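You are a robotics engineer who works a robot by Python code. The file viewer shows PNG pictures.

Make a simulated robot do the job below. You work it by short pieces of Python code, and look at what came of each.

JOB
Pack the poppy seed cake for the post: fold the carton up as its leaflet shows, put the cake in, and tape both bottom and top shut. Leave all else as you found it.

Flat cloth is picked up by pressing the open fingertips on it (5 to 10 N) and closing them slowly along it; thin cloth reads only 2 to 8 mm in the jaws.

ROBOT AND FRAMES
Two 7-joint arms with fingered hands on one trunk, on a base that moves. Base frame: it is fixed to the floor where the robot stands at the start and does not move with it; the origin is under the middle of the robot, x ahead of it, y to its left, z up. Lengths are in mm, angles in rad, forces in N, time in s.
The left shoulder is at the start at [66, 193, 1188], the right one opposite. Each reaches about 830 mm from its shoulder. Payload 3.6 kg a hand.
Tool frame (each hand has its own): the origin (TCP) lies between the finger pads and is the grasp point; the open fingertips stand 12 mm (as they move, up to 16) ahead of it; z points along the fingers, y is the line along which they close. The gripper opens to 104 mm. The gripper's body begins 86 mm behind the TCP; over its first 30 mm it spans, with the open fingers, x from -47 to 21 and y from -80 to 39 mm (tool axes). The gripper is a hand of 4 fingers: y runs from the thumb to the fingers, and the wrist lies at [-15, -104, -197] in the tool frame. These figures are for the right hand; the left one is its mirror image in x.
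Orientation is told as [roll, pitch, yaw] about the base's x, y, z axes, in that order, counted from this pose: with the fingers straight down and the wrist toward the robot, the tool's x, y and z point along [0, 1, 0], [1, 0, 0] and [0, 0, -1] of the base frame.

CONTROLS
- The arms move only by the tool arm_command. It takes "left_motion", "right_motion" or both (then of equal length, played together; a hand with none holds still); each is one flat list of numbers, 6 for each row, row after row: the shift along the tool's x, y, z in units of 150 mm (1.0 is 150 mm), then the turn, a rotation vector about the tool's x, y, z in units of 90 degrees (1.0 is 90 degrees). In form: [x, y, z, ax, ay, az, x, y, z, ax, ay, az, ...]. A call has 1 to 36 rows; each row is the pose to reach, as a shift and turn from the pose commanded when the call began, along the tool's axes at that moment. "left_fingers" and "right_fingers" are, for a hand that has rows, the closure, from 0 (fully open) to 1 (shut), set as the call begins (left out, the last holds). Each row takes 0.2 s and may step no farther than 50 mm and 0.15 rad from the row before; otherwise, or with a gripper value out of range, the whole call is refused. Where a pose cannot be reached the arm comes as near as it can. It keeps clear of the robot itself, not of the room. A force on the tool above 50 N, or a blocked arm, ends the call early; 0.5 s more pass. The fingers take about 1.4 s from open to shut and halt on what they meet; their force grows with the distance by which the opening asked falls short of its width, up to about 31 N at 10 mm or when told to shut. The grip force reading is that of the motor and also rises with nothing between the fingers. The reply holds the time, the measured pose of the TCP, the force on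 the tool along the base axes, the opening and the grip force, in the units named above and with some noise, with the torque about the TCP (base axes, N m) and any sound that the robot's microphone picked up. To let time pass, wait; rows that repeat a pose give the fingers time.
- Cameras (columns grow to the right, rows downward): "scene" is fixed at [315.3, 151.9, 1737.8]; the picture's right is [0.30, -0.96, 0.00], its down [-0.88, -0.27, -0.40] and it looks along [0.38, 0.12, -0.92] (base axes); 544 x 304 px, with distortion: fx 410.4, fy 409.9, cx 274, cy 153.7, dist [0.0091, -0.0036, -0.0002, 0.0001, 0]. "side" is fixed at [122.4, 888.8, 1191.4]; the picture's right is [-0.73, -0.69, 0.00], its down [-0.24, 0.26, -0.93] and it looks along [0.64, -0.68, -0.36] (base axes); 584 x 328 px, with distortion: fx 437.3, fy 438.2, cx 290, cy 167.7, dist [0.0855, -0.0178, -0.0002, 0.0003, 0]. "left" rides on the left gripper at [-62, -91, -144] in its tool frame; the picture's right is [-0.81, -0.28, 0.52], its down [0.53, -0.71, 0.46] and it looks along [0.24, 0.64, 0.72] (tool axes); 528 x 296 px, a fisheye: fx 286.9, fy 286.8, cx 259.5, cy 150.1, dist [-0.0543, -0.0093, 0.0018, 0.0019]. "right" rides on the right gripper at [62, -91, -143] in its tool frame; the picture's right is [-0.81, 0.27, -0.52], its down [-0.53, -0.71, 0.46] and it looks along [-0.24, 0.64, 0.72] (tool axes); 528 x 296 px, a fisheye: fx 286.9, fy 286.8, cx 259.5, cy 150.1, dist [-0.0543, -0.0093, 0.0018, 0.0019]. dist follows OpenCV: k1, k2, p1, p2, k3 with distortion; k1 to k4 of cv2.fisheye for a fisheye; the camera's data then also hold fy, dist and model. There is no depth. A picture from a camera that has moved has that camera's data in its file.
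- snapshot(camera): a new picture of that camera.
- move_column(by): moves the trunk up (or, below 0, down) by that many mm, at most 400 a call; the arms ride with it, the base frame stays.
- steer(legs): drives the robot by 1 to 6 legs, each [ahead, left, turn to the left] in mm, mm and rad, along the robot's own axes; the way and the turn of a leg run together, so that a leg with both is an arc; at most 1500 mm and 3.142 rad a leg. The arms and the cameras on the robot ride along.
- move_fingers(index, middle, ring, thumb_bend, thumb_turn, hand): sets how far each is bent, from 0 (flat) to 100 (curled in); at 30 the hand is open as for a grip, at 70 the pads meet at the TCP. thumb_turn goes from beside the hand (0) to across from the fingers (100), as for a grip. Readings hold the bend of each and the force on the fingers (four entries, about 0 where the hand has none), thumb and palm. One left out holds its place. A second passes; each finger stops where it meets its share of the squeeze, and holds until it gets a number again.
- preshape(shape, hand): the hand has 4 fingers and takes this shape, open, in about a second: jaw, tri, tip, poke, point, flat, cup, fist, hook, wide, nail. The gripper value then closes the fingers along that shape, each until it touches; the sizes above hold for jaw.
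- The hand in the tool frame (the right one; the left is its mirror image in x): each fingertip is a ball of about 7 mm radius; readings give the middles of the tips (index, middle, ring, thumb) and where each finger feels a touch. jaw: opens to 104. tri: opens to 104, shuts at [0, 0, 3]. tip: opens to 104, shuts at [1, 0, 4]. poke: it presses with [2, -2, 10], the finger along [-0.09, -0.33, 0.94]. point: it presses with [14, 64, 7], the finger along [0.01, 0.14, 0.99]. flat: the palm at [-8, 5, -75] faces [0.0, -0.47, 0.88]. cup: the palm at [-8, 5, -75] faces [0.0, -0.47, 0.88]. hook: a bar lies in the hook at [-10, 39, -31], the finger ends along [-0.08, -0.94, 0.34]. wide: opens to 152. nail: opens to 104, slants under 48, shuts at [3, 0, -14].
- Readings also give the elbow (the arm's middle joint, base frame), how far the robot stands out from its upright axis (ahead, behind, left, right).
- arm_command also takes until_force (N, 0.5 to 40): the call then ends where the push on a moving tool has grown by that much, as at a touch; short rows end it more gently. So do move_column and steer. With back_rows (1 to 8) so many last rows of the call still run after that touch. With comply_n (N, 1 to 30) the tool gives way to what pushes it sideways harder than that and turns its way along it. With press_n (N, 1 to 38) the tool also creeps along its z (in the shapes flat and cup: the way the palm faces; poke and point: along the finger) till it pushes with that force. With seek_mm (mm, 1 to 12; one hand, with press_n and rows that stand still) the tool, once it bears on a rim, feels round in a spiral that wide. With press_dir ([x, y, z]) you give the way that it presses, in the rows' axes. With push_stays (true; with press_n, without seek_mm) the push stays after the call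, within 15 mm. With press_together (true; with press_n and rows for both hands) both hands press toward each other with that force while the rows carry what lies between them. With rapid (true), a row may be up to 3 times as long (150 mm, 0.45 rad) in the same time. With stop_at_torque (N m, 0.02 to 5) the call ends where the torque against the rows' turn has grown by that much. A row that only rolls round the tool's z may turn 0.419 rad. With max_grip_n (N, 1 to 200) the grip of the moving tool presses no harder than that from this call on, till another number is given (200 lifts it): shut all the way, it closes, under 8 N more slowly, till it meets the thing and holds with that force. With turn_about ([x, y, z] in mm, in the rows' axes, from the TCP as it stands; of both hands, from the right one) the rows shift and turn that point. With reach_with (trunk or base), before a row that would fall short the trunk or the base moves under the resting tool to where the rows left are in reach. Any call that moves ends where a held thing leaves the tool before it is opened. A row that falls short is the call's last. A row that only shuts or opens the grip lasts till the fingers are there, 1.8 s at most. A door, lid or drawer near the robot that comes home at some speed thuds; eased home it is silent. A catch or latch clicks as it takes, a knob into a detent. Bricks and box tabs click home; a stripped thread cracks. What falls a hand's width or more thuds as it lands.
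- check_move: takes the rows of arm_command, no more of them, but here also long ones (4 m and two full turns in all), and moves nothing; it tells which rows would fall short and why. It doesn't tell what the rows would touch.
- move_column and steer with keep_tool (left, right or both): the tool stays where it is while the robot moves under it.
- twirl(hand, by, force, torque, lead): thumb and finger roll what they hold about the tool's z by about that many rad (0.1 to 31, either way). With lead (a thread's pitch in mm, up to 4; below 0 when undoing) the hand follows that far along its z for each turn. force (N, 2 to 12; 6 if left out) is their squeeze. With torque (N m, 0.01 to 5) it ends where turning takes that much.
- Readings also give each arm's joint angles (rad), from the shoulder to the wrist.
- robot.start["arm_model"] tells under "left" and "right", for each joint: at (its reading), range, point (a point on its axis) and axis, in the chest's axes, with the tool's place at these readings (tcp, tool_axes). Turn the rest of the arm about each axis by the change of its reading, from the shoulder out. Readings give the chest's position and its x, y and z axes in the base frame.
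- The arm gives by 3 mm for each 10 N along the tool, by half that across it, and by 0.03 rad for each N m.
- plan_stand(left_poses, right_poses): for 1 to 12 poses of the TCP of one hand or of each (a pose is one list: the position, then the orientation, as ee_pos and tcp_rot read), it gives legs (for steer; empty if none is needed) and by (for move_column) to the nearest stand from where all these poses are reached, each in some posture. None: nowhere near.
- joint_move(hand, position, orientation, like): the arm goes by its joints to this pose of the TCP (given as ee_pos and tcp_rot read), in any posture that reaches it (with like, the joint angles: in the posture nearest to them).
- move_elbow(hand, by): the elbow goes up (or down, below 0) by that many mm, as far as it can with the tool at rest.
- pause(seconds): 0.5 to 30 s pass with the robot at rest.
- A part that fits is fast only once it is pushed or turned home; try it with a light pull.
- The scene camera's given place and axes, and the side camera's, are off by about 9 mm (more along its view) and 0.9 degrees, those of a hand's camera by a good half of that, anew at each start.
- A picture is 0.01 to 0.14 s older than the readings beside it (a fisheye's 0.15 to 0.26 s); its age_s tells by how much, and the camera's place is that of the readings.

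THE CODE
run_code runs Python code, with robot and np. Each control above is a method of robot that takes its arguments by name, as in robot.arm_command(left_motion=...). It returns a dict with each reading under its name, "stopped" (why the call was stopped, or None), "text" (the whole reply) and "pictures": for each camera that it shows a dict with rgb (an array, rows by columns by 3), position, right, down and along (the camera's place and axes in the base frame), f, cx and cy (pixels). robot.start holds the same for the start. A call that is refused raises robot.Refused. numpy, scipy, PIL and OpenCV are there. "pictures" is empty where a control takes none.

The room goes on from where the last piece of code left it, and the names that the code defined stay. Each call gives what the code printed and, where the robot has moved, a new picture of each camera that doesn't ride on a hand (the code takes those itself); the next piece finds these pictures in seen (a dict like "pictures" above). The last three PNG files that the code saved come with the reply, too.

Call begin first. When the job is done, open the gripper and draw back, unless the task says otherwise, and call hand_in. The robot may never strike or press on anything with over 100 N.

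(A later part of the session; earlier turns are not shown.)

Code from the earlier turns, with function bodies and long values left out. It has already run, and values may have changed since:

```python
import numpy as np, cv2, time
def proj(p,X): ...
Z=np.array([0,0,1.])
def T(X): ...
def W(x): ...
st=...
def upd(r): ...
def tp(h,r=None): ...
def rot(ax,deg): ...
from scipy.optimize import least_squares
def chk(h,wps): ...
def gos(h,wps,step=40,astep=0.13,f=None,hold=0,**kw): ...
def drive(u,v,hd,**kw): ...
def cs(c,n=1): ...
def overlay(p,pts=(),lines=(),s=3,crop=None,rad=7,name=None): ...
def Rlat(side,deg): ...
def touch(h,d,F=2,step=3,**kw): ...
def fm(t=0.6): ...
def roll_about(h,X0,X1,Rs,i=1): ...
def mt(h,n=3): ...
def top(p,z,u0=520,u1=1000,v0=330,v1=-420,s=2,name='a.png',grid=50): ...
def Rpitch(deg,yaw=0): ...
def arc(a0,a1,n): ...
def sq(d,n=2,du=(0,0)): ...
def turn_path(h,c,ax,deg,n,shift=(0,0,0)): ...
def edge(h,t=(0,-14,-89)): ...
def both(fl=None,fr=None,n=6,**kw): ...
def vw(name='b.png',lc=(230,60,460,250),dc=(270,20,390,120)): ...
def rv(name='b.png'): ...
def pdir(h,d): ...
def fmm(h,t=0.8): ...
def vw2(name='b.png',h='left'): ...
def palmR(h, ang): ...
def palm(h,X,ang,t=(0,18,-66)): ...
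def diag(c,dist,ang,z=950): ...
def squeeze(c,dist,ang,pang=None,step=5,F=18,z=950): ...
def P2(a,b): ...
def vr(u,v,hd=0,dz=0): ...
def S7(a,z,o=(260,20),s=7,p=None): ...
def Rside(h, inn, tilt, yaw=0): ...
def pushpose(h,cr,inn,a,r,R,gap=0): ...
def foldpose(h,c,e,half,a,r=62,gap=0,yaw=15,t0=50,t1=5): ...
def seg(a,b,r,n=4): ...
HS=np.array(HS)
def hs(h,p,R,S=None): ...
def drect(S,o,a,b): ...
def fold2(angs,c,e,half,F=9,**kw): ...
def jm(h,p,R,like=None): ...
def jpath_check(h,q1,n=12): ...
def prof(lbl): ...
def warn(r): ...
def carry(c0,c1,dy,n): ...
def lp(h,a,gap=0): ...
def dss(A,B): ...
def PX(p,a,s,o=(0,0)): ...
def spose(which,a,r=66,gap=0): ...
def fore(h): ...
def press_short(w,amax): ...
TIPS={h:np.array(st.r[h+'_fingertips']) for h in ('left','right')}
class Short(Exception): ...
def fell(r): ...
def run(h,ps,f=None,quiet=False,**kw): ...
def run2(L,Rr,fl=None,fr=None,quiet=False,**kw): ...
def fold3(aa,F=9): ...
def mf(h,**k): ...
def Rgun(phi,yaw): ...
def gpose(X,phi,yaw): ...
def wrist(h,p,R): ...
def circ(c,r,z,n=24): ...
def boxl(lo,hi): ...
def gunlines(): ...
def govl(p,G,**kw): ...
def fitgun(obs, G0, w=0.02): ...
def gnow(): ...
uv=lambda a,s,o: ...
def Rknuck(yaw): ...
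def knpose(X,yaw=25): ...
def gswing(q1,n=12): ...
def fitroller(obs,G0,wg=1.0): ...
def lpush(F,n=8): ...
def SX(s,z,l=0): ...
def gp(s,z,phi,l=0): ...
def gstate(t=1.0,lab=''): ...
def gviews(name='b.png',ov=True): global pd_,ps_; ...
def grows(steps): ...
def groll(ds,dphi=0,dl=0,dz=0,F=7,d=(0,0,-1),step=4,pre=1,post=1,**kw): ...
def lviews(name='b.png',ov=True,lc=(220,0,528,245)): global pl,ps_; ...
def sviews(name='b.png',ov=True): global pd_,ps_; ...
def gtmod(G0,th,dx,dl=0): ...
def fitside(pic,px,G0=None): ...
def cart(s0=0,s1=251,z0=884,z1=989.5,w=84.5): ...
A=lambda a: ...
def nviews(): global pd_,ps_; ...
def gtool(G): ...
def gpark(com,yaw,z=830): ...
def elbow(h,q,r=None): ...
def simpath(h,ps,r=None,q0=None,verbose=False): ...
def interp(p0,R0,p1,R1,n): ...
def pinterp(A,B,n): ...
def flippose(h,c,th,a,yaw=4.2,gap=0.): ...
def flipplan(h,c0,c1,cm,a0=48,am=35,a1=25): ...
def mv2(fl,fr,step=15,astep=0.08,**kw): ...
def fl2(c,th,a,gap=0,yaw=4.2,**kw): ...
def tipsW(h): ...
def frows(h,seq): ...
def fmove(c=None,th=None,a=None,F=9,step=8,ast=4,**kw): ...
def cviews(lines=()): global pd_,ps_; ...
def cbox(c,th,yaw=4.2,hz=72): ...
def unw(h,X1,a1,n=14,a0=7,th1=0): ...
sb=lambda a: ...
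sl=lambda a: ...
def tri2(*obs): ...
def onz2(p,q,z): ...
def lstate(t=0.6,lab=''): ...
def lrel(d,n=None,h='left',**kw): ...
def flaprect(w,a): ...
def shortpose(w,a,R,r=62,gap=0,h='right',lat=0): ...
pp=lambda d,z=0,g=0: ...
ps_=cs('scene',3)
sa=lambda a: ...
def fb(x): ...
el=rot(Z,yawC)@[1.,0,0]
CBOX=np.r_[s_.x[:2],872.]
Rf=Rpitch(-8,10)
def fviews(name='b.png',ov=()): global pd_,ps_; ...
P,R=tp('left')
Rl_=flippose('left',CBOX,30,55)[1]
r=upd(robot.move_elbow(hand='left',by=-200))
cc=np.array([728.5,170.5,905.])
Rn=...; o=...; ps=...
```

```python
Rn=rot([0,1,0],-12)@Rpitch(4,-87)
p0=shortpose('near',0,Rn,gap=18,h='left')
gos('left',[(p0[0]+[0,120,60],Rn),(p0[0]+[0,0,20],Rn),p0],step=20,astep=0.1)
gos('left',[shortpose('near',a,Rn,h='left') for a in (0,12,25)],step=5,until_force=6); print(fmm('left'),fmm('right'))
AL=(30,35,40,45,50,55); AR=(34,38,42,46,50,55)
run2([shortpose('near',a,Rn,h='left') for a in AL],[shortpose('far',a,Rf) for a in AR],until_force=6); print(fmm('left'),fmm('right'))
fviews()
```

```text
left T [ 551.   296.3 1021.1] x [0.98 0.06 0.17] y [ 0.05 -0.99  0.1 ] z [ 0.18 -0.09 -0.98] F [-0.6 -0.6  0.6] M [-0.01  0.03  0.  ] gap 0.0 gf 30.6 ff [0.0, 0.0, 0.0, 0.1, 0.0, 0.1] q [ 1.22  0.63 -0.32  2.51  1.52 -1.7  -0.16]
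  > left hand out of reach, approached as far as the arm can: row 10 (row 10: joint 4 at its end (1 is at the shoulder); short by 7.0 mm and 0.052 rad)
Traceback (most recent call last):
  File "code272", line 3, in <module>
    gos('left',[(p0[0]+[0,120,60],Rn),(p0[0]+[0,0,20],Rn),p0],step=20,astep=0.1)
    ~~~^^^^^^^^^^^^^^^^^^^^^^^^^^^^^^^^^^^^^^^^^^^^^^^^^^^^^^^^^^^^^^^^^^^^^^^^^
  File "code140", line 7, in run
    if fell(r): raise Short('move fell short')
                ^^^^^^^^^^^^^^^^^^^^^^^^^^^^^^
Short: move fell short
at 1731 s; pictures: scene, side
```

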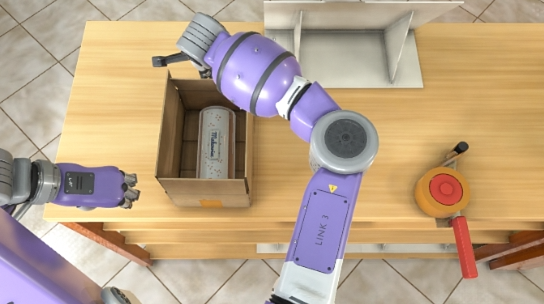

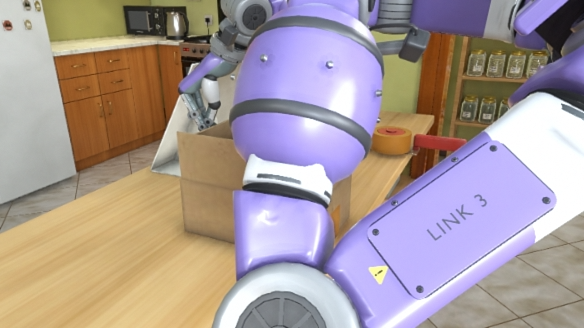

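```python
wp=[(p0[0]+[3,60,10],Rn),p0]
print(chk('left',wp))
gos('left',wp,step=15,astep=0.1)
gos('left',[shortpose('near',a,Rn,h='left') for a in (0,12,25)],step=5,until_force=6); print(fmm('left'),fmm('right'))
AL=(30,35,40,45,50,55); AR=(34,38,42,46,50,55)
run2([shortpose('near',a,Rn,h='left') for a in AL],[shortpose('far',a,Rf) for a in AR],until_force=6); print(fmm('left'),fmm('right'))
fviews()
```

```text
['left hand would fall short: row 1 (row 1: joint 4 at its end (1 is at the shoulder); short by 51.0 mm and 0.035 rad; another posture of the arm reaches the last pose; with reach_with the robot looks for a place from which the rows are in reach)']
left T [546.9 171.6 961.1] x [0.98 0.05 0.21] y [ 0.03 -1.    0.08] z [ 0.21 -0.07 -0.97] F [-0.6  0.4  0.2] M [0.01 0.02 0.01] gap 0.0 gf 30.9 ff [0.1, 0.1, 0.0, 0.0, 0.1, 0.0] q [ 1.22  0.31 -0.81  2.44  0.96 -1.67 -0.07]
left T [590.  170.8 961.3] x [0.98 0.05 0.2 ] y [ 0.04 -1.    0.08] z [ 0.21 -0.07 -0.98] F [-4.3  0.1 -0.1] M [0.02 0.04 0.01] gap 0.0 gf 31.1 ff [0.1, 0.0, 4.0, 0.1, 0.0, 0.0] q [ 1.26  0.32 -0.77  2.28  1.02 -1.61 -0.19]
  > left_touch: [-, -, [30.9, 0.6, 6.3], -]
(array([-4.2, -0.9, -0.7]), array([0.01, 0.02, 0.  ]), [0.1, 0.0, 3.7, 0.0, 0.0, 0.0]) (array([ 2.6, -0.4,  1. ]), array([-0.  , -0.01, -0.03]), [0.1, 0.0, 0.0, 0.1, 0.1, 0.1])
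left T [622.5 173.  947.2] x [0.98 0.05 0.21] y [ 0.04 -1.    0.08] z [ 0.21 -0.07 -0.97] F [-2.9  0.4  1.4] M [ 0.01 -0.04 -0.01] gap 0.0 gf 31.1 ff [0.0, 0.0, 3.8, 0.0, 0.0, 0.0] q [ 1.26  0.33 -0.76  2.17  1.02 -1.55 -0.29]
right T [811.8 178.  954.6] x [-0.17  0.99  0.  ] y [ 0.98  0.17 -0.14] z [-0.13 -0.02 -0.99] F [ 3.9 -0.7  3.5] M [-0.05 -0.08  0.01] gap 0.0 gf 4.7 ff [0.1, 0.0, 0.0, 0.0, 0.0, 0.1] q [ 2.13  0.5  -1.63  1.57  1.2  -1.23  0.98]
  > left_touch: [-, -, [30.3, 0.2, 6.4], -]
(array([-2.8, -0.1,  0.6]), array([ 0.  , -0.05, -0.03]), [0.0, 0.1, 3.4, 0.0, 0.0, 0.0]) (array([3.6, 0.6, 0.8]), array([ 0.01, -0.04,  0.05]), [0.0, 0.1, 0.0, 0.0, 0.1, 0.0])
at 1748 s; pictures: scene, side, b.png
```

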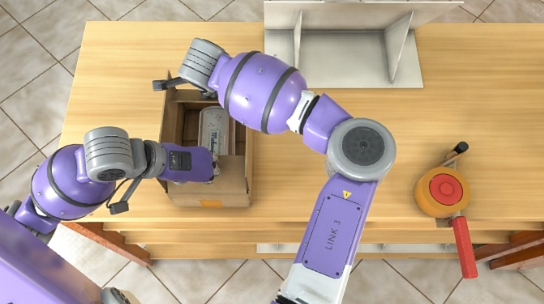

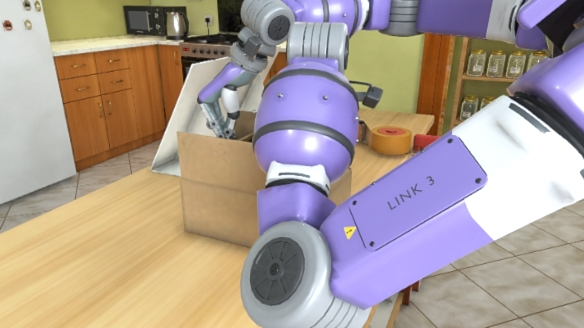

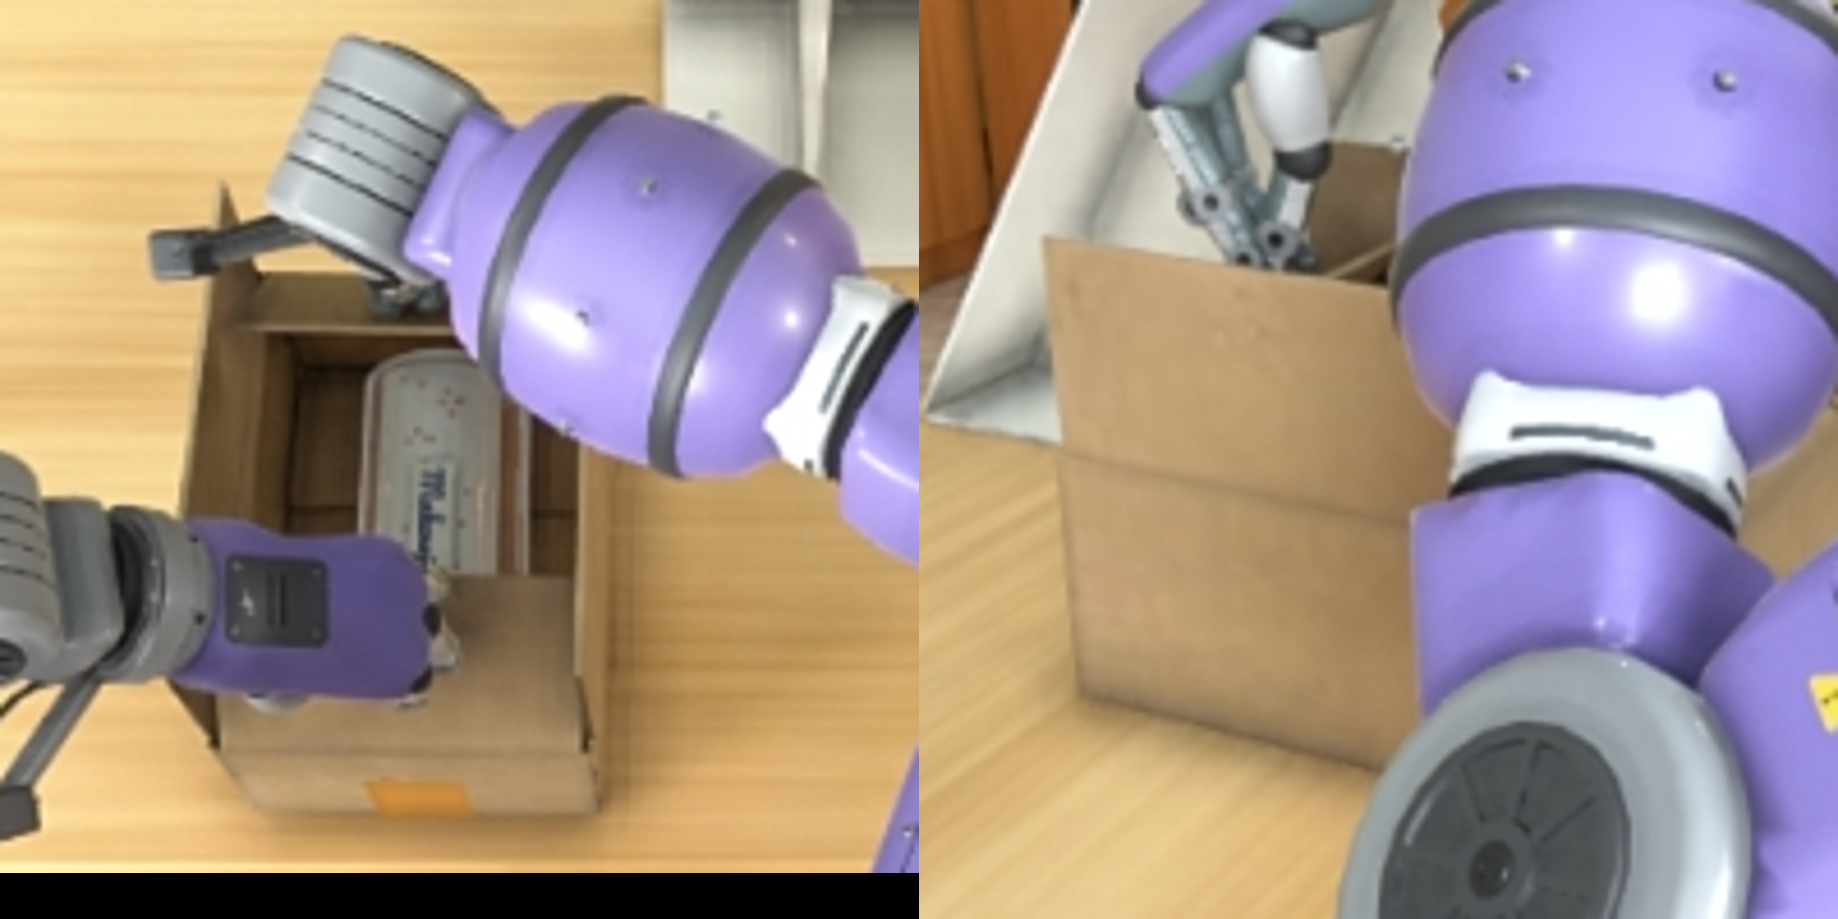

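```python
gos('right',[shortpose('far',a,Rf,r=58) for a in (62,70,80,90,100)],step=5,until_force=6); print(fmm('right'),fmm('left'))
for a in (108,114,119,123):
    gos('right',[shortpose('far',a,Rf,r=58)],step=3,until_force=5,quiet=True); f=fmm('right'); print(a,f,tp('right')[0].round(1))
    if f[0][2]>6.5 or st.r['stopped']: break
pr=cs('right',2); fviews(); overlay(pr,s=2.6,name='a.png');None
```

```text
right T [788.8 174.7 912.1] x [-0.18  0.98 -0.  ] y [ 0.97  0.18 -0.14] z [-0.14 -0.03 -0.99] F [ 1.6 -0.3  2.3] M [-0.02 -0.03 -0.03] gap 0.0 gf 24.7 ff [0.0, 0.1, 0.0, 0.1, 0.0, 0.1] q [ 2.06  0.53 -1.66  1.66  1.11 -1.2   1.05]
  > left_touch: [-, -, [30.6, -0.2, 8.0], -]
(array([0.5, 0.4, 1.9]), array([-0.02, -0.04, -0.02]), [0.0, 0.0, 0.1, 0.0, 0.0, 0.1]) (array([-1.2,  0.1,  2.6]), array([-0.  , -0.08, -0.01]), [0.1, 0.0, 2.2, 0.0, 0.0, 0.1])
108 (array([-0.1, -0.4,  1.9]), array([-0.05,  0.01,  0.01]), [0.1, 0.0, 0.7, 0.0, 0.0, 0.0]) [790.  175.3 904. ]
114 (array([-1. , -0.9,  2.1]), array([-0.05, -0.06,  0.01]), [0.0, 0.0, 1.9, 0.0, 0.0, 0.0]) [788.9 179.  896.6]
119 (array([-1.8, -1.3,  2.9]), array([-0.02, -0.03, -0.01]), [0.1, 0.0, 0.6, 0.1, 0.0, 0.0]) [787.1 179.  892.1]
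123 (array([-1.9,  1.7,  2.7]), array([ 0.03, -0.04,  0.05]), [0.1, 0.0, 0.1, 0.0, 0.0, 0.1]) [789.2 175.6 890.4]
at 1763 s; pictures: scene, side, b.png, a.png
```

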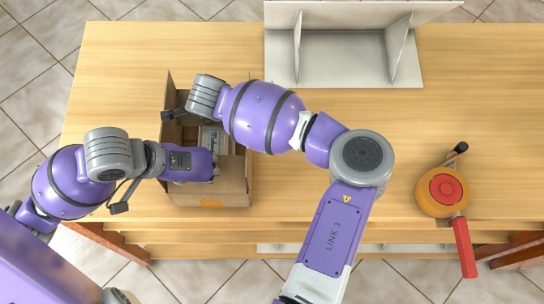

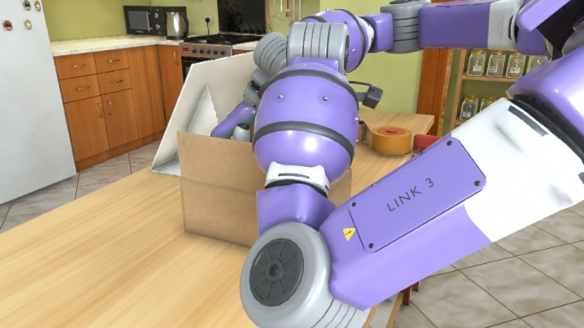

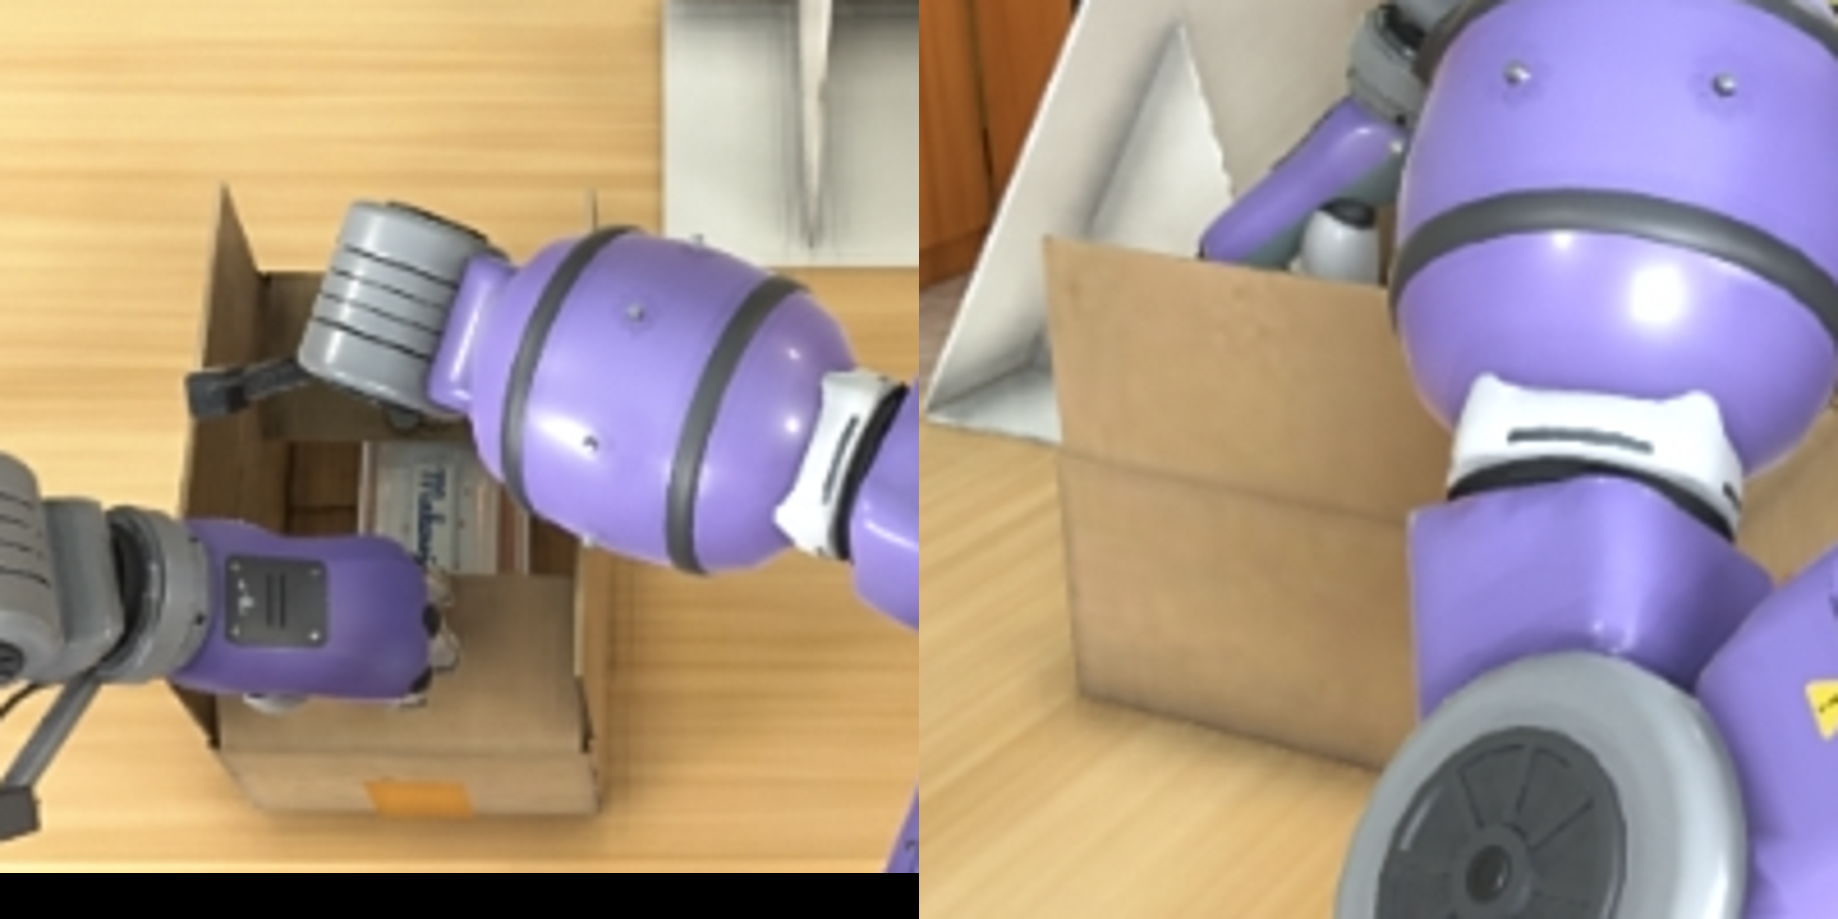

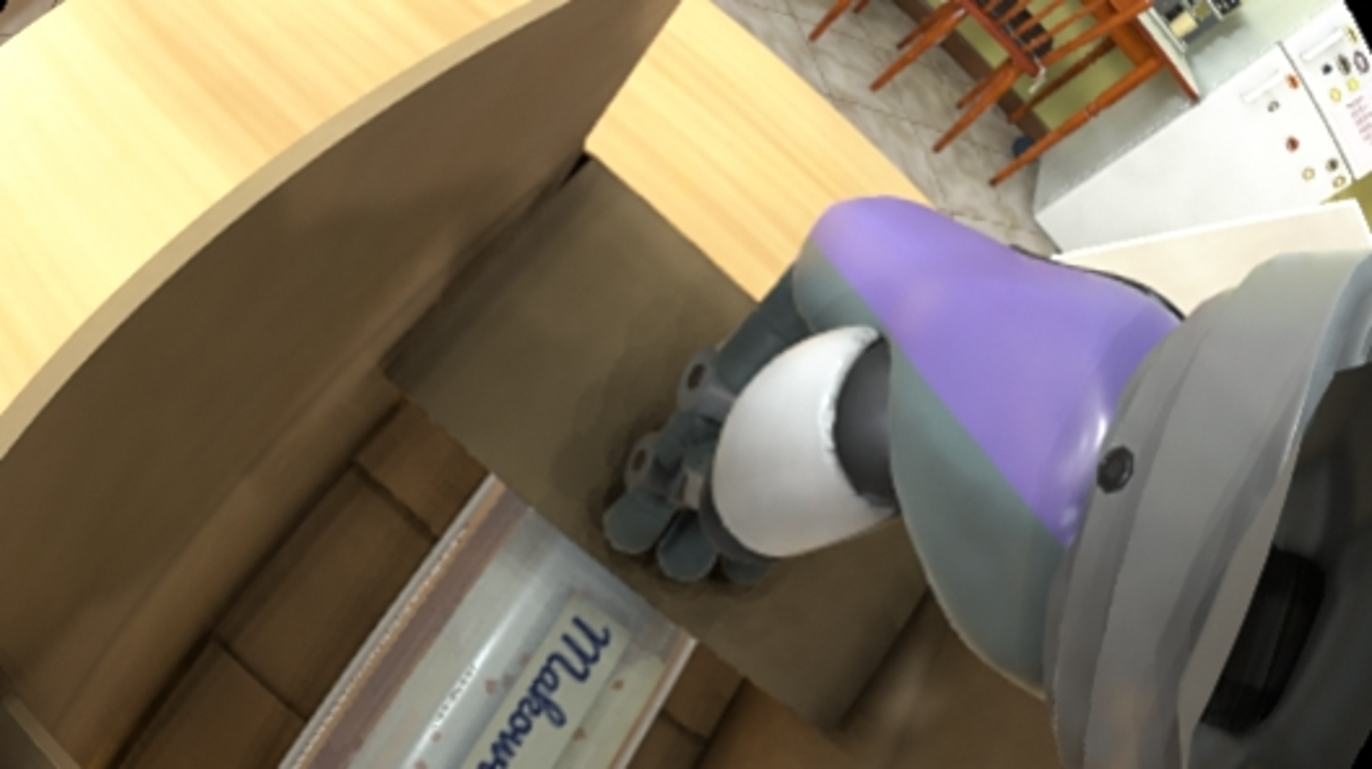

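```python
for k in range(5):
    lrel((1.0,0,-2.2),n=1,h='right'); f=fmm('right',0.7); print(f,tp('right')[0].round(1))
    if np.linalg.norm(f[0])>5: break
upd(robot.pause(seconds=1.0))
P,R=tp('right')
gos('right',[(P+[0,0,25],R),(P+[10,-10,70],R),(P+[20,-60,170],R)],step=10)
fviews()
```

```text
(array([-2. , -0.3,  2.4]), array([-0.02, -0.03, -0.02]), [0.0, 0.1, 0.0, 0.0, 0.0, 0.0]) [790.9 176.7 888.7]
(array([-0.8, -0.4,  2.7]), array([-0.02, -0.02, -0.03]), [0.0, 0.0, 0.0, 0.0, 0.0, 0.1]) [792.2 177.8 884.7]
(array([-0.8, -0.4,  3.3]), array([-0.01, -0.03, -0.01]), [0.0, 0.1, 0.0, 0.0, 0.0, 0.0]) [794.6 177.2 884.4]
(array([-2.2, -1.1,  8.4]), array([ 0.01, -0.12,  0.  ]), [0.0, 0.0, 0.0, 0.0, 0.1, 0.0]) [794.8 177.3 884.3]
right T [ 816.1  116.8 1051.6] x [-0.17  0.99  0.  ] y [ 0.98  0.17 -0.14] z [-0.14 -0.02 -0.99] F [ 0.8  0.3 -0.1] M [-0.01  0.   -0.01] gap 0.0 gf 31.0 ff [0.0, 0.0, 0.1, 0.1, 0.1, 0.1] q [ 2.27  0.62 -1.53  1.54  1.38 -1.36  0.78]
  > left_touch: [-, -, [30.8, 0.1, 6.8], -]
at 1775 s; pictures: scene, side, b.png
```

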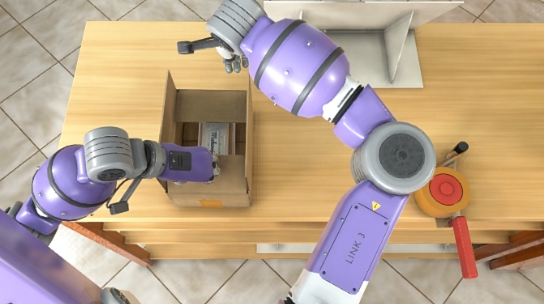

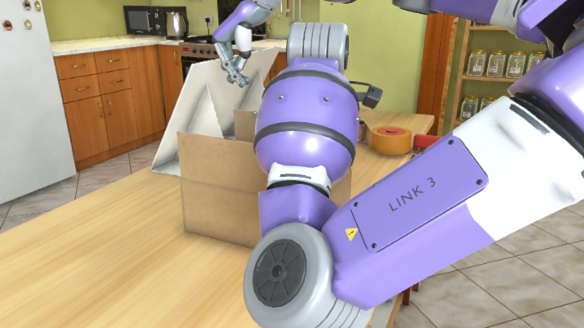

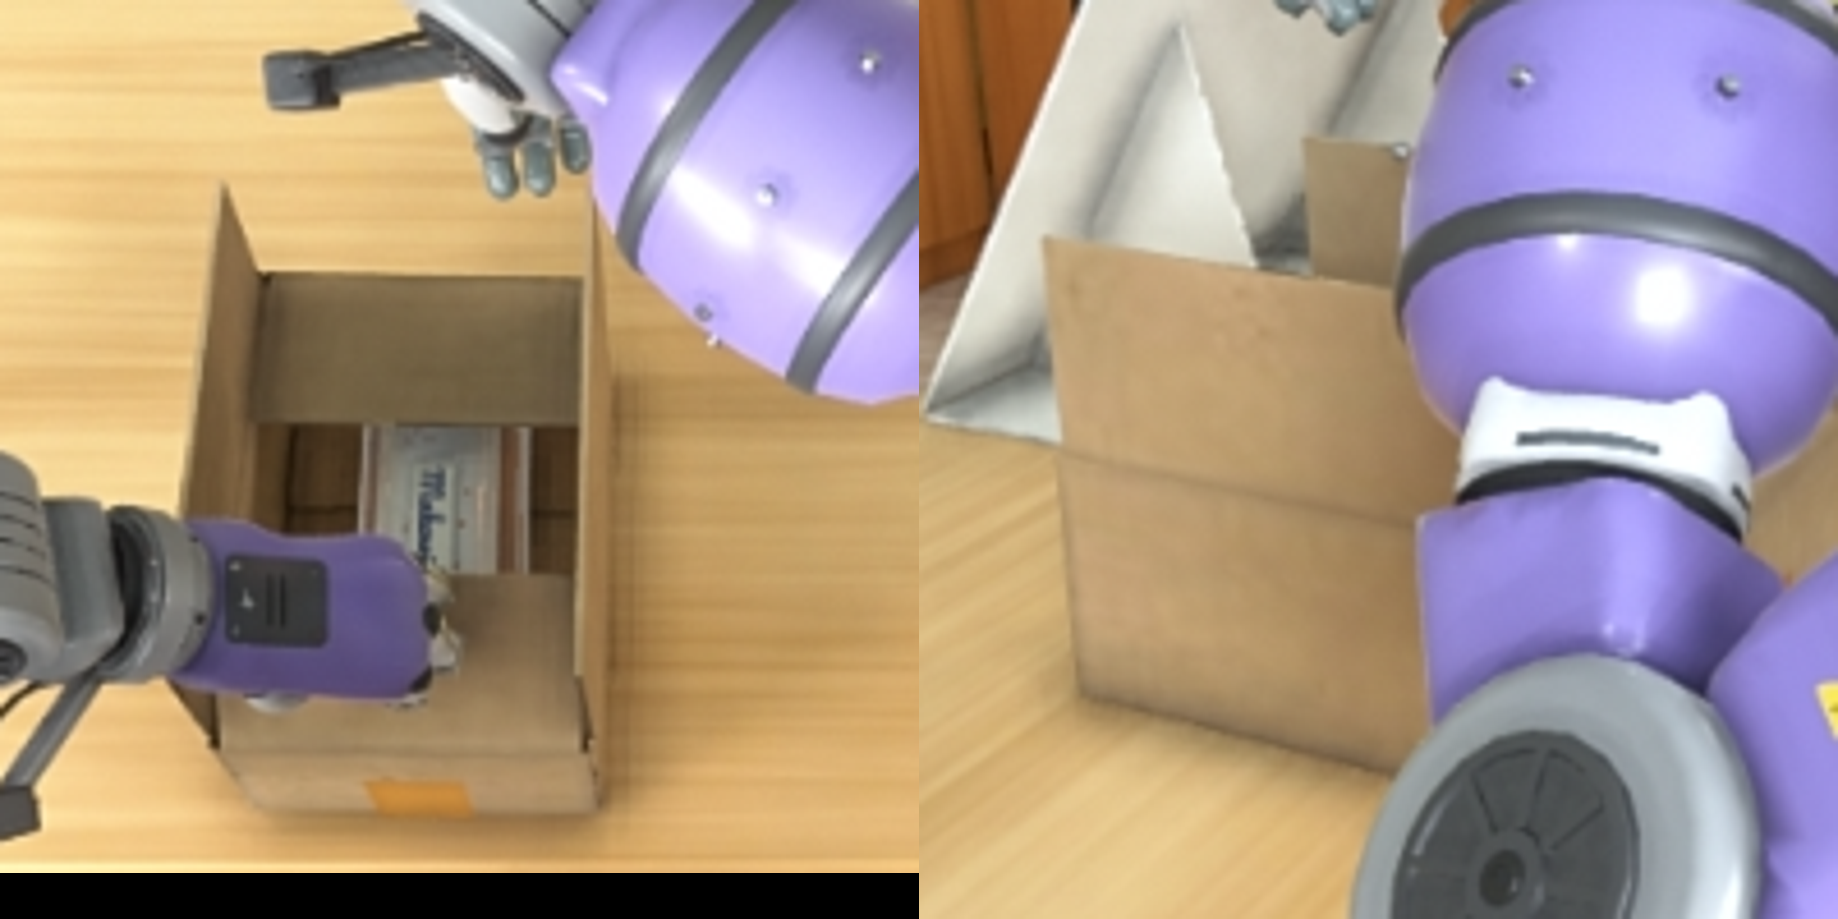

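```python
def flapang(w,px):
    o=least_squares(lambda a:(proj(ps_,W(flaprect(w,a[0])[0]+flaprect(w,a[0])[1]/2+flaprect(w,a[0])[2]))[0]-px)[1 if w in('near','far') else 0],[80.]); return o.x[0]
print('far angle',flapang('far',np.array(uv((420,424),4.6,(120,30)))), 'hinge px',(proj(ps_,W(cc+el*124.5))[0]-[120,30]+.5)*4.6)
r=upd(robot.move_elbow(hand='left',by=130)); warn(r); print(T(r['left_elbow']))
Rn2=rot([0,1,0],-4)@Rpitch(-13,-87)
ps=[shortpose('near',a,Rn2,r=56,h='left') for a in (62,75,90,105,115,125)]
for p,R in ps:
    S_=hs('left',p,R,np.delete(HS,25,0)); print(p.round(),'L %.0f R %.0f far %.0f'%(drect(S_,*flaprect('left',0)),drect(S_,*flaprect('right',0)),drect(S_,*flaprect('far',88))))
print(chk('left',ps))
```

```text
far angle 90.85803470950593 hinge px [429.485 278.504]
[ 549.867  569.234 1077.5  ]
[621. 171. 943.] L 45 R 24 far 118
[641. 171. 936.] L 44 R 21 far 96
[663. 171. 920.] L 44 R 19 far 72
[666. 171. 906.] L 44 R 19 far 68
[664. 171. 896.] L 43 R 19 far 69
[661. 171. 886.] L 37 R 19 far 73
['every row is in reach']
at 1776 s; pictures: scene, side
```

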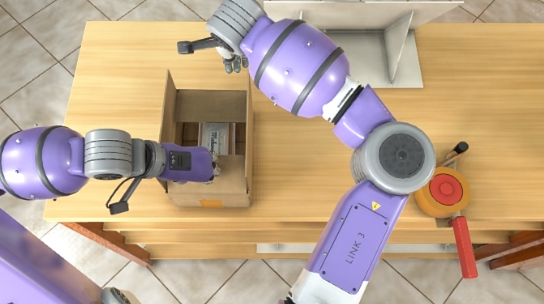

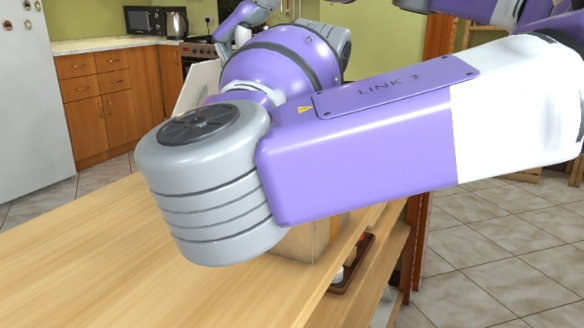

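```python
P,R=tp('right'); gos('right',[(P+[-60,-140,0],R)],step=30,quiet=True)
gos('left',ps[:4],step=5,astep=0.05,until_force=6); print(fmm('left'))
gos('left',ps[4:5],step=3,until_force=4,quiet=True); print(fmm('left'),tp('left')[0])
for k in range(9):
    lrel((-0.8,0,-1.8),n=1); f=fmm('left',0.7); print(f,tp('left')[0].round(1))
    if np.linalg.norm(f[0])>4.8: break
upd(robot.pause(seconds=1.0))
P,R=tp('left')
gos('left',[(P+[0,0,25],R),(P+[5,0,70],R),(P+[15,5,150],R)],step=10)
fviews()
```

```text
left T [665.6 173.1 907.7] x [1.   0.05 0.07] y [ 0.07 -0.97 -0.22] z [ 0.05  0.22 -0.97] F [-0.3 -0.2  4.2] M [-0.02  0.03 -0.01] gap 0.0 gf 31.4 ff [0.1, 0.0, 0.0, 0.1, 0.1, 0.0] q [ 1.82  0.37 -1.38  1.78  1.35 -1.28 -0.15]
(array([-1.8, -0.3,  3.5]), array([-0.04,  0.08, -0.01]), [0.1, 0.0, 0.0, 0.1, 0.0, 0.0])
(array([0.6, 0. , 3. ]), array([-0.02,  0.05,  0.01]), [0.0, 0.0, 0.0, 0.0, 0.1, 0.0]) [664.669 169.838 894.   ]
(array([ 1.6, -0.1,  7.3]), array([-0.04,  0.05,  0.  ]), [0.1, 0.0, 0.0, 0.0, 0.0, 0.0]) [664.5 169.6 893.7]
left T [ 680.1  174.2 1039.3] x [1.   0.05 0.07] y [ 0.06 -0.97 -0.22] z [ 0.06  0.23 -0.97] F [-0.3 -0.5  0. ] M [ 0.02 -0.02  0.01] gap 0.0 gf 30.4 ff [0.0, 0.0, 0.0, 0.1, 0.1, 0.0] q [ 2.05  0.32 -1.24  1.68  1.59 -1.47 -0.17]
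at 1796 s; pictures: scene, side, b.png
```

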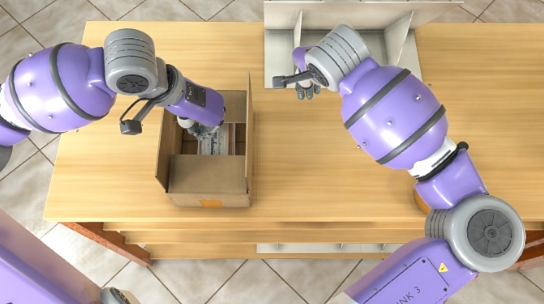

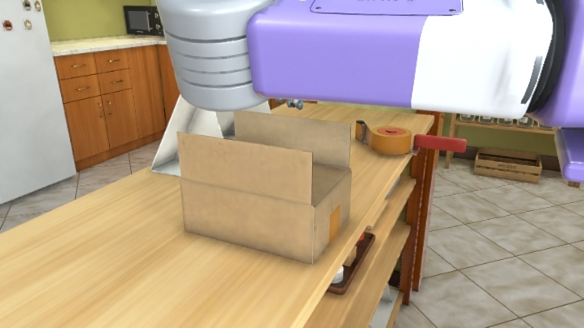

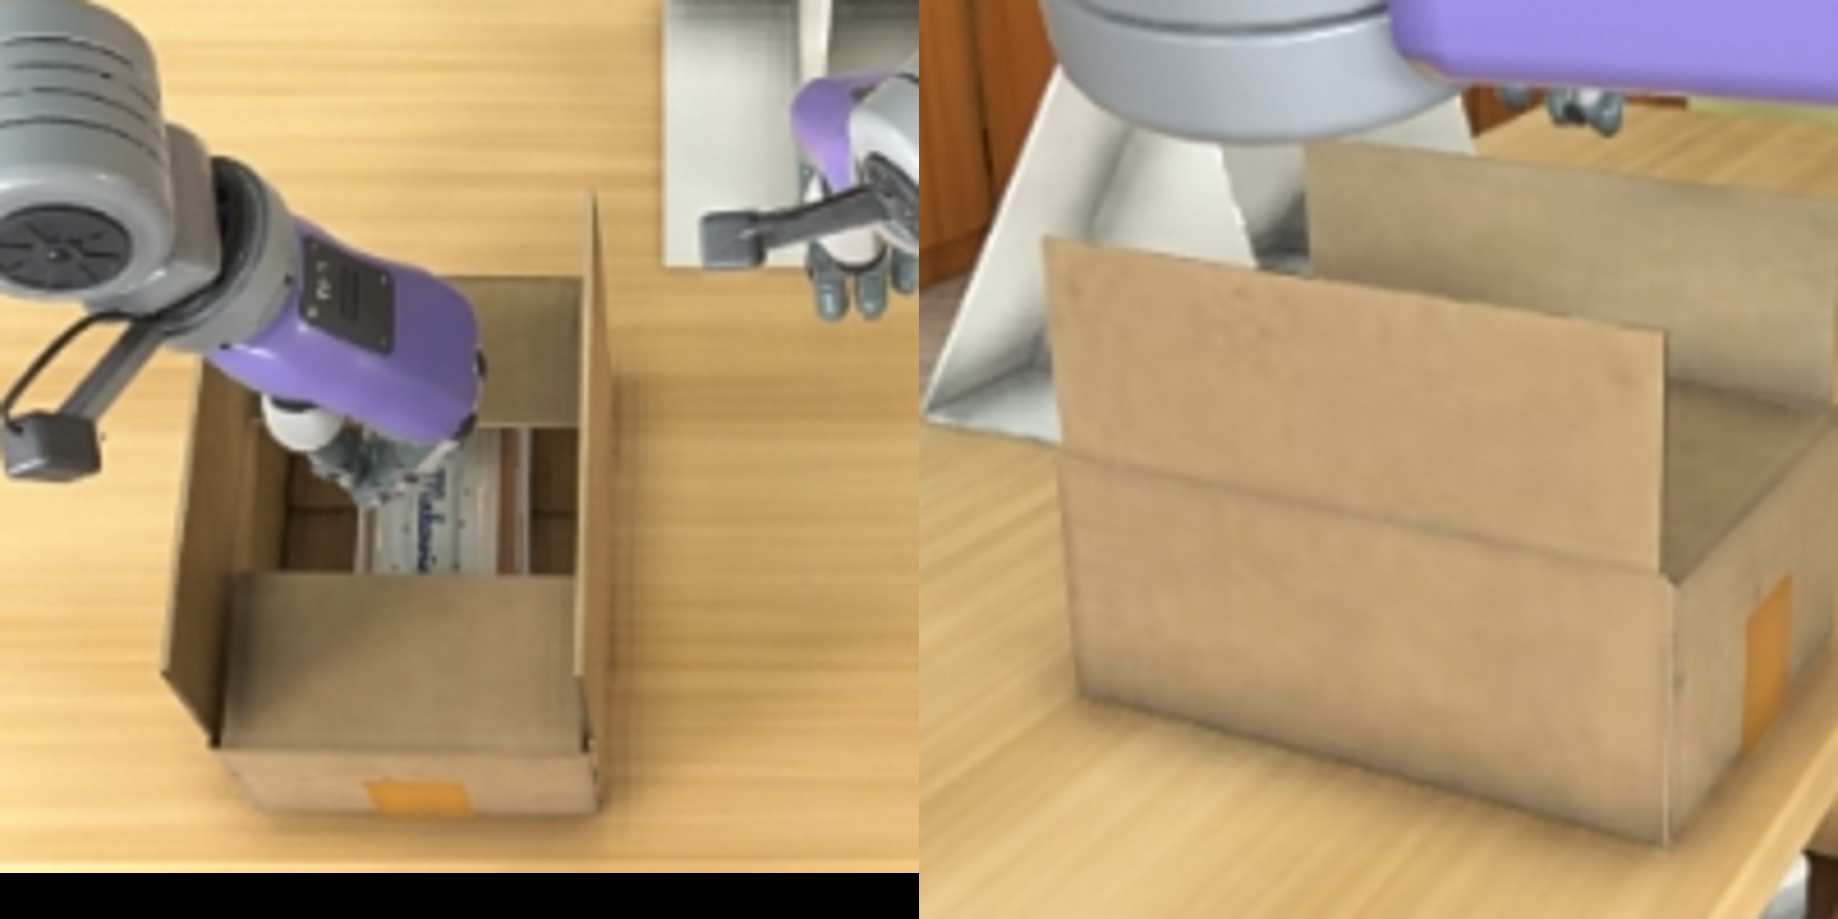

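```python
cc=np.array([728.5,170.5,906.])
for h in ('left','right'): TIPS[h]=np.array(st.r[h+'_fingertips']); print(TIPS[h])
rr=vr(185,168,0,0)
for h in ('left','right'):
    ps=[lp(h,0,35),lp(h,0),lp(h,30),lp(h,60),lp(h,90)]; ps=[(ps[0][0]+Z*70,ps[0][1])]+ps
    o=simpath(h,pinterp((tp(h)[0]+[-30,-58,0],tp(h)[1]),ps[0],6)+ps[1:],r=rr)
    print(max(x[0] for x in o))
    for (p,R),(e,q,el_) in zip(ps,o[5:]): print(h,p.round(),round(e,1),q.round(2),el_.round())
```

```text
[[-6.2  3.8  4.5]
 [ 7.3  1.2  3. ]
 [28.1  3.2  0.4]
 [-0.4  0.5  0.6]]
[[  6.2  -4.2   1.6]
 [ -9.4  -6.9  -2. ]
 [-27.8   2.9   0.4]
 [ -2.7  20.4  -8.6]]
0.0
left [ 720.  307. 1040.] 0.0 [ 1.07  0.97 -0.44  1.81  2.24 -0.74 -1.05] [ 379.  613. 1016.]
left [720. 307. 970.] 0.0 [ 0.93  0.89 -0.42  1.73  2.26 -0.77 -1.24] [366. 597. 983.]
left [720. 272. 970.] 0.0 [ 0.97  0.85 -0.5   1.78  2.19 -0.68 -1.18] [376. 589. 979.]
left [720. 241. 963.] 0.0 [ 1.06  0.84 -0.63  1.82  2.04 -0.6  -1.02] [393. 584. 985.]
left [720. 219. 943.] 0.0 [ 1.12  0.82 -0.74  1.82  1.9  -0.56 -0.91] [406. 577. 987.]
left [720. 207. 917.] 0.0 [ 1.15  0.79 -0.82  1.8   1.8  -0.55 -0.84] [414. 570. 985.]
0.0
right [ 722.   37. 1022.] 0.0 [ 1.26  1.1  -0.81  1.78  2.6  -0.62 -1.35] [ 384. -291. 1057.]
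right [722.  37. 952.] 0.0 [ 1.11  1.02 -0.77  1.69  2.63 -0.66 -1.54] [ 378. -277. 1023.]
right [722.  72. 952.] 0.0 [ 1.15  0.97 -0.83  1.74  2.57 -0.56 -1.5 ] [ 390. -269. 1017.]
right [721. 107. 966.] 0.0 [ 1.33  0.97 -1.02  1.81  2.43 -0.43 -1.29] [ 413. -266. 1039.]
right [721. 128. 945.] 0.0 [ 1.43  0.94 -1.17  1.81  2.32 -0.36 -1.18] [ 430. -258. 1045.]
right [721. 139. 919.] 0.0 [ 1.49  0.9  -1.29  1.79  2.25 -0.32 -1.11] [ 442. -251. 1049.]
at 1796 s; pictures: none, as the robot has not moved
```

```python
upd(robot.arm_command(right_motion=[0.]*6*6,right_fingers=0.5)); upd(robot.arm_command(right_motion=[0.]*6*9,right_fingers=1))
drive(185,168,0.0)
for h in ('left','right'): TIPS[h]=np.array(st.r[h+'_fingertips']); print(TIPS[h])
up=lambda p,z:(p[0]+Z*z,p[1])
print(chk('left',[up(lp('left',0,35),80),lp('left',0,20)]),chk('right',[up(lp('right',0,35),80),lp('right',0,20)]))
```

```text
base (array([185.159, 173.781]), 0.00029999999999996696) None
[[-6.2  3.8  4.5]
 [ 7.3  1.2  3. ]
 [28.1  3.2  0.4]
 [-0.4  0.5  0.6]]
[[  6.3  -3.9  -0.5]
 [-11.1  -5.7  -1.6]
 [-28.3   4.1   0.2]
 [ -2.3  21.3  -9. ]]
['every row is in reach'] ['every row is in reach']
at 1808 s; pictures: scene, side
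```

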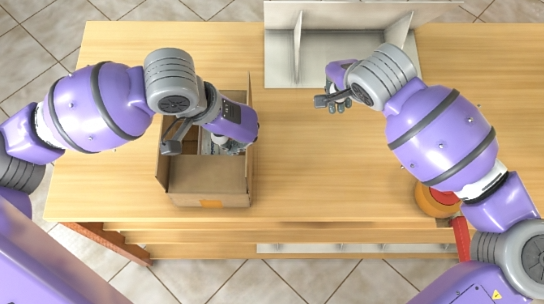

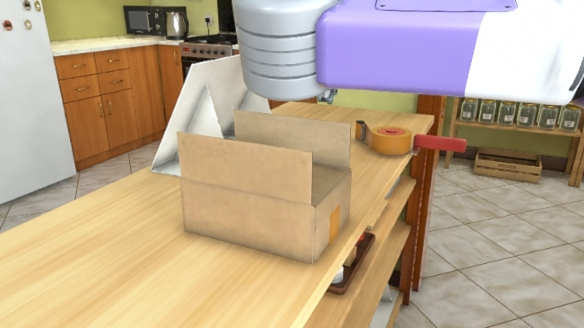

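```python
upd(robot.arm_command(right_motion=[0.]*6*10,right_fingers=0,max_grip_n=200)); print(st.r['right_fingertips'],st.r['right_bend'],st.r['right_gripper_force'])
upd(robot.preshape(shape='jaw',hand='right')); print(st.r['right_fingertips'],st.r['right_bend'],st.r['right_gripper_force'])
upd(robot.arm_command(right_motion=[0.]*6*8,right_fingers=0.85)); print(st.r['right_fingertips'],st.r['right_bend'],st.r['right_gripper_force'])
upd(robot.arm_command(right_motion=[0.]*6*6,right_fingers=1)); print(st.r['right_fingertips'],st.r['right_bend'],st.r['right_gripper_force'])
```

```text
[[6.4, 58.1, 2.7], [-10.9, 59.2, 4.0], [-28.2, 59.6, 0.7], [-0.6, -58.3, 2.6]] [31.0, 30.0, 30.0, 30.0, 97.0] 0.1
[[6.4, 58.1, 2.7], [-10.9, 59.2, 4.0], [-28.2, 59.6, 0.7], [-0.6, -58.3, 2.6]] [31.0, 30.0, 30.0, 30.0, 97.0] 0.0
[[6.0, 14.6, 4.0], [-11.2, 14.7, 4.1], [-26.7, 14.3, 0.2], [-0.2, -15.6, 3.0]] [64.0, 64.0, 64.0, 64.0, 100.0] 0.0
[[7.1, 5.2, 5.1], [-11.0, 1.1, 3.3], [-27.1, 3.7, 1.3], [-1.5, 1.2, -0.2]] [70.0, 72.0, 71.0, 73.0, 100.0] 31.0
at 1818 s; pictures: scene, side
```

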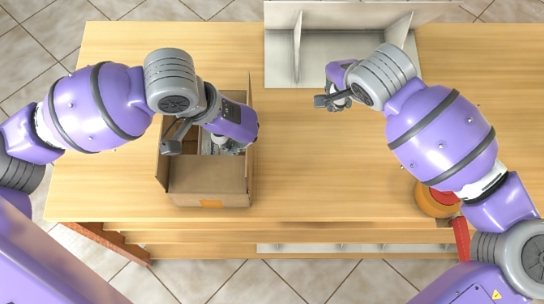

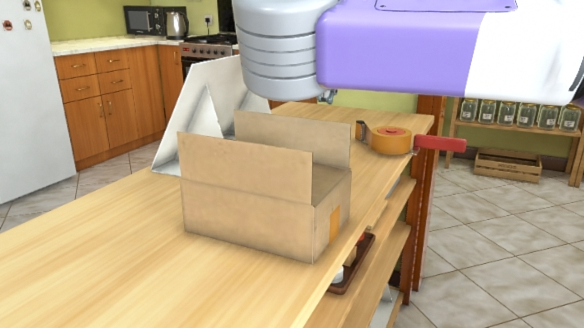

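```python
for h in ('left','right'): TIPS[h]=np.array(st.r[h+'_fingertips'])
mv2(up(lp('left',0,45),85),up(lp('right',0,45),85),step=25,astep=0.1,quiet=True)
mv2(lp('left',0,25),lp('right',0,25),step=12,until_force=4)
fold3([(0,0),(15,15),(30,30),(45,45)])
fviews()
```

```text
left T [721.2 296.  970.2] x [ 0.9   0.43 -0.  ] y [ 0.28 -0.58  0.77] z [ 0.33 -0.69 -0.64] F [-0.3 -0.1  0.6] M [ 0.01 -0.01 -0.01] gap 0.0 gf 30.5 ff [0.1, 0.1, 0.1, 0.0, 0.0, 0.0] q [ 0.97  0.91 -0.51  1.74  2.32 -0.71 -1.28]
right T [720.3  45.3 969.8] x [-0.91  0.42 -0.  ] y [0.27 0.59 0.76] z [ 0.32  0.69 -0.65] F [ 0.3 -0.8  0.3] M [-0.02  0.01 -0.02] gap 0.1 gf 30.6 ff [0.0, 0.0, 0.0, 0.0, 0.0, 0.1] q [ 1.08  0.99 -0.69  1.73  2.49 -0.66 -1.4 ]
(45, 45) (array([1.1, 6. , 2.3]), array([ 2.2, -4.1,  4.5])) [0.1, 0.0, 0.0, 0.0, 0.0, 0.1] [0.0, 0.0, 0.0, 0.0, 0.0, 0.0]
at 1831 s; pictures: scene, side, b.png
```

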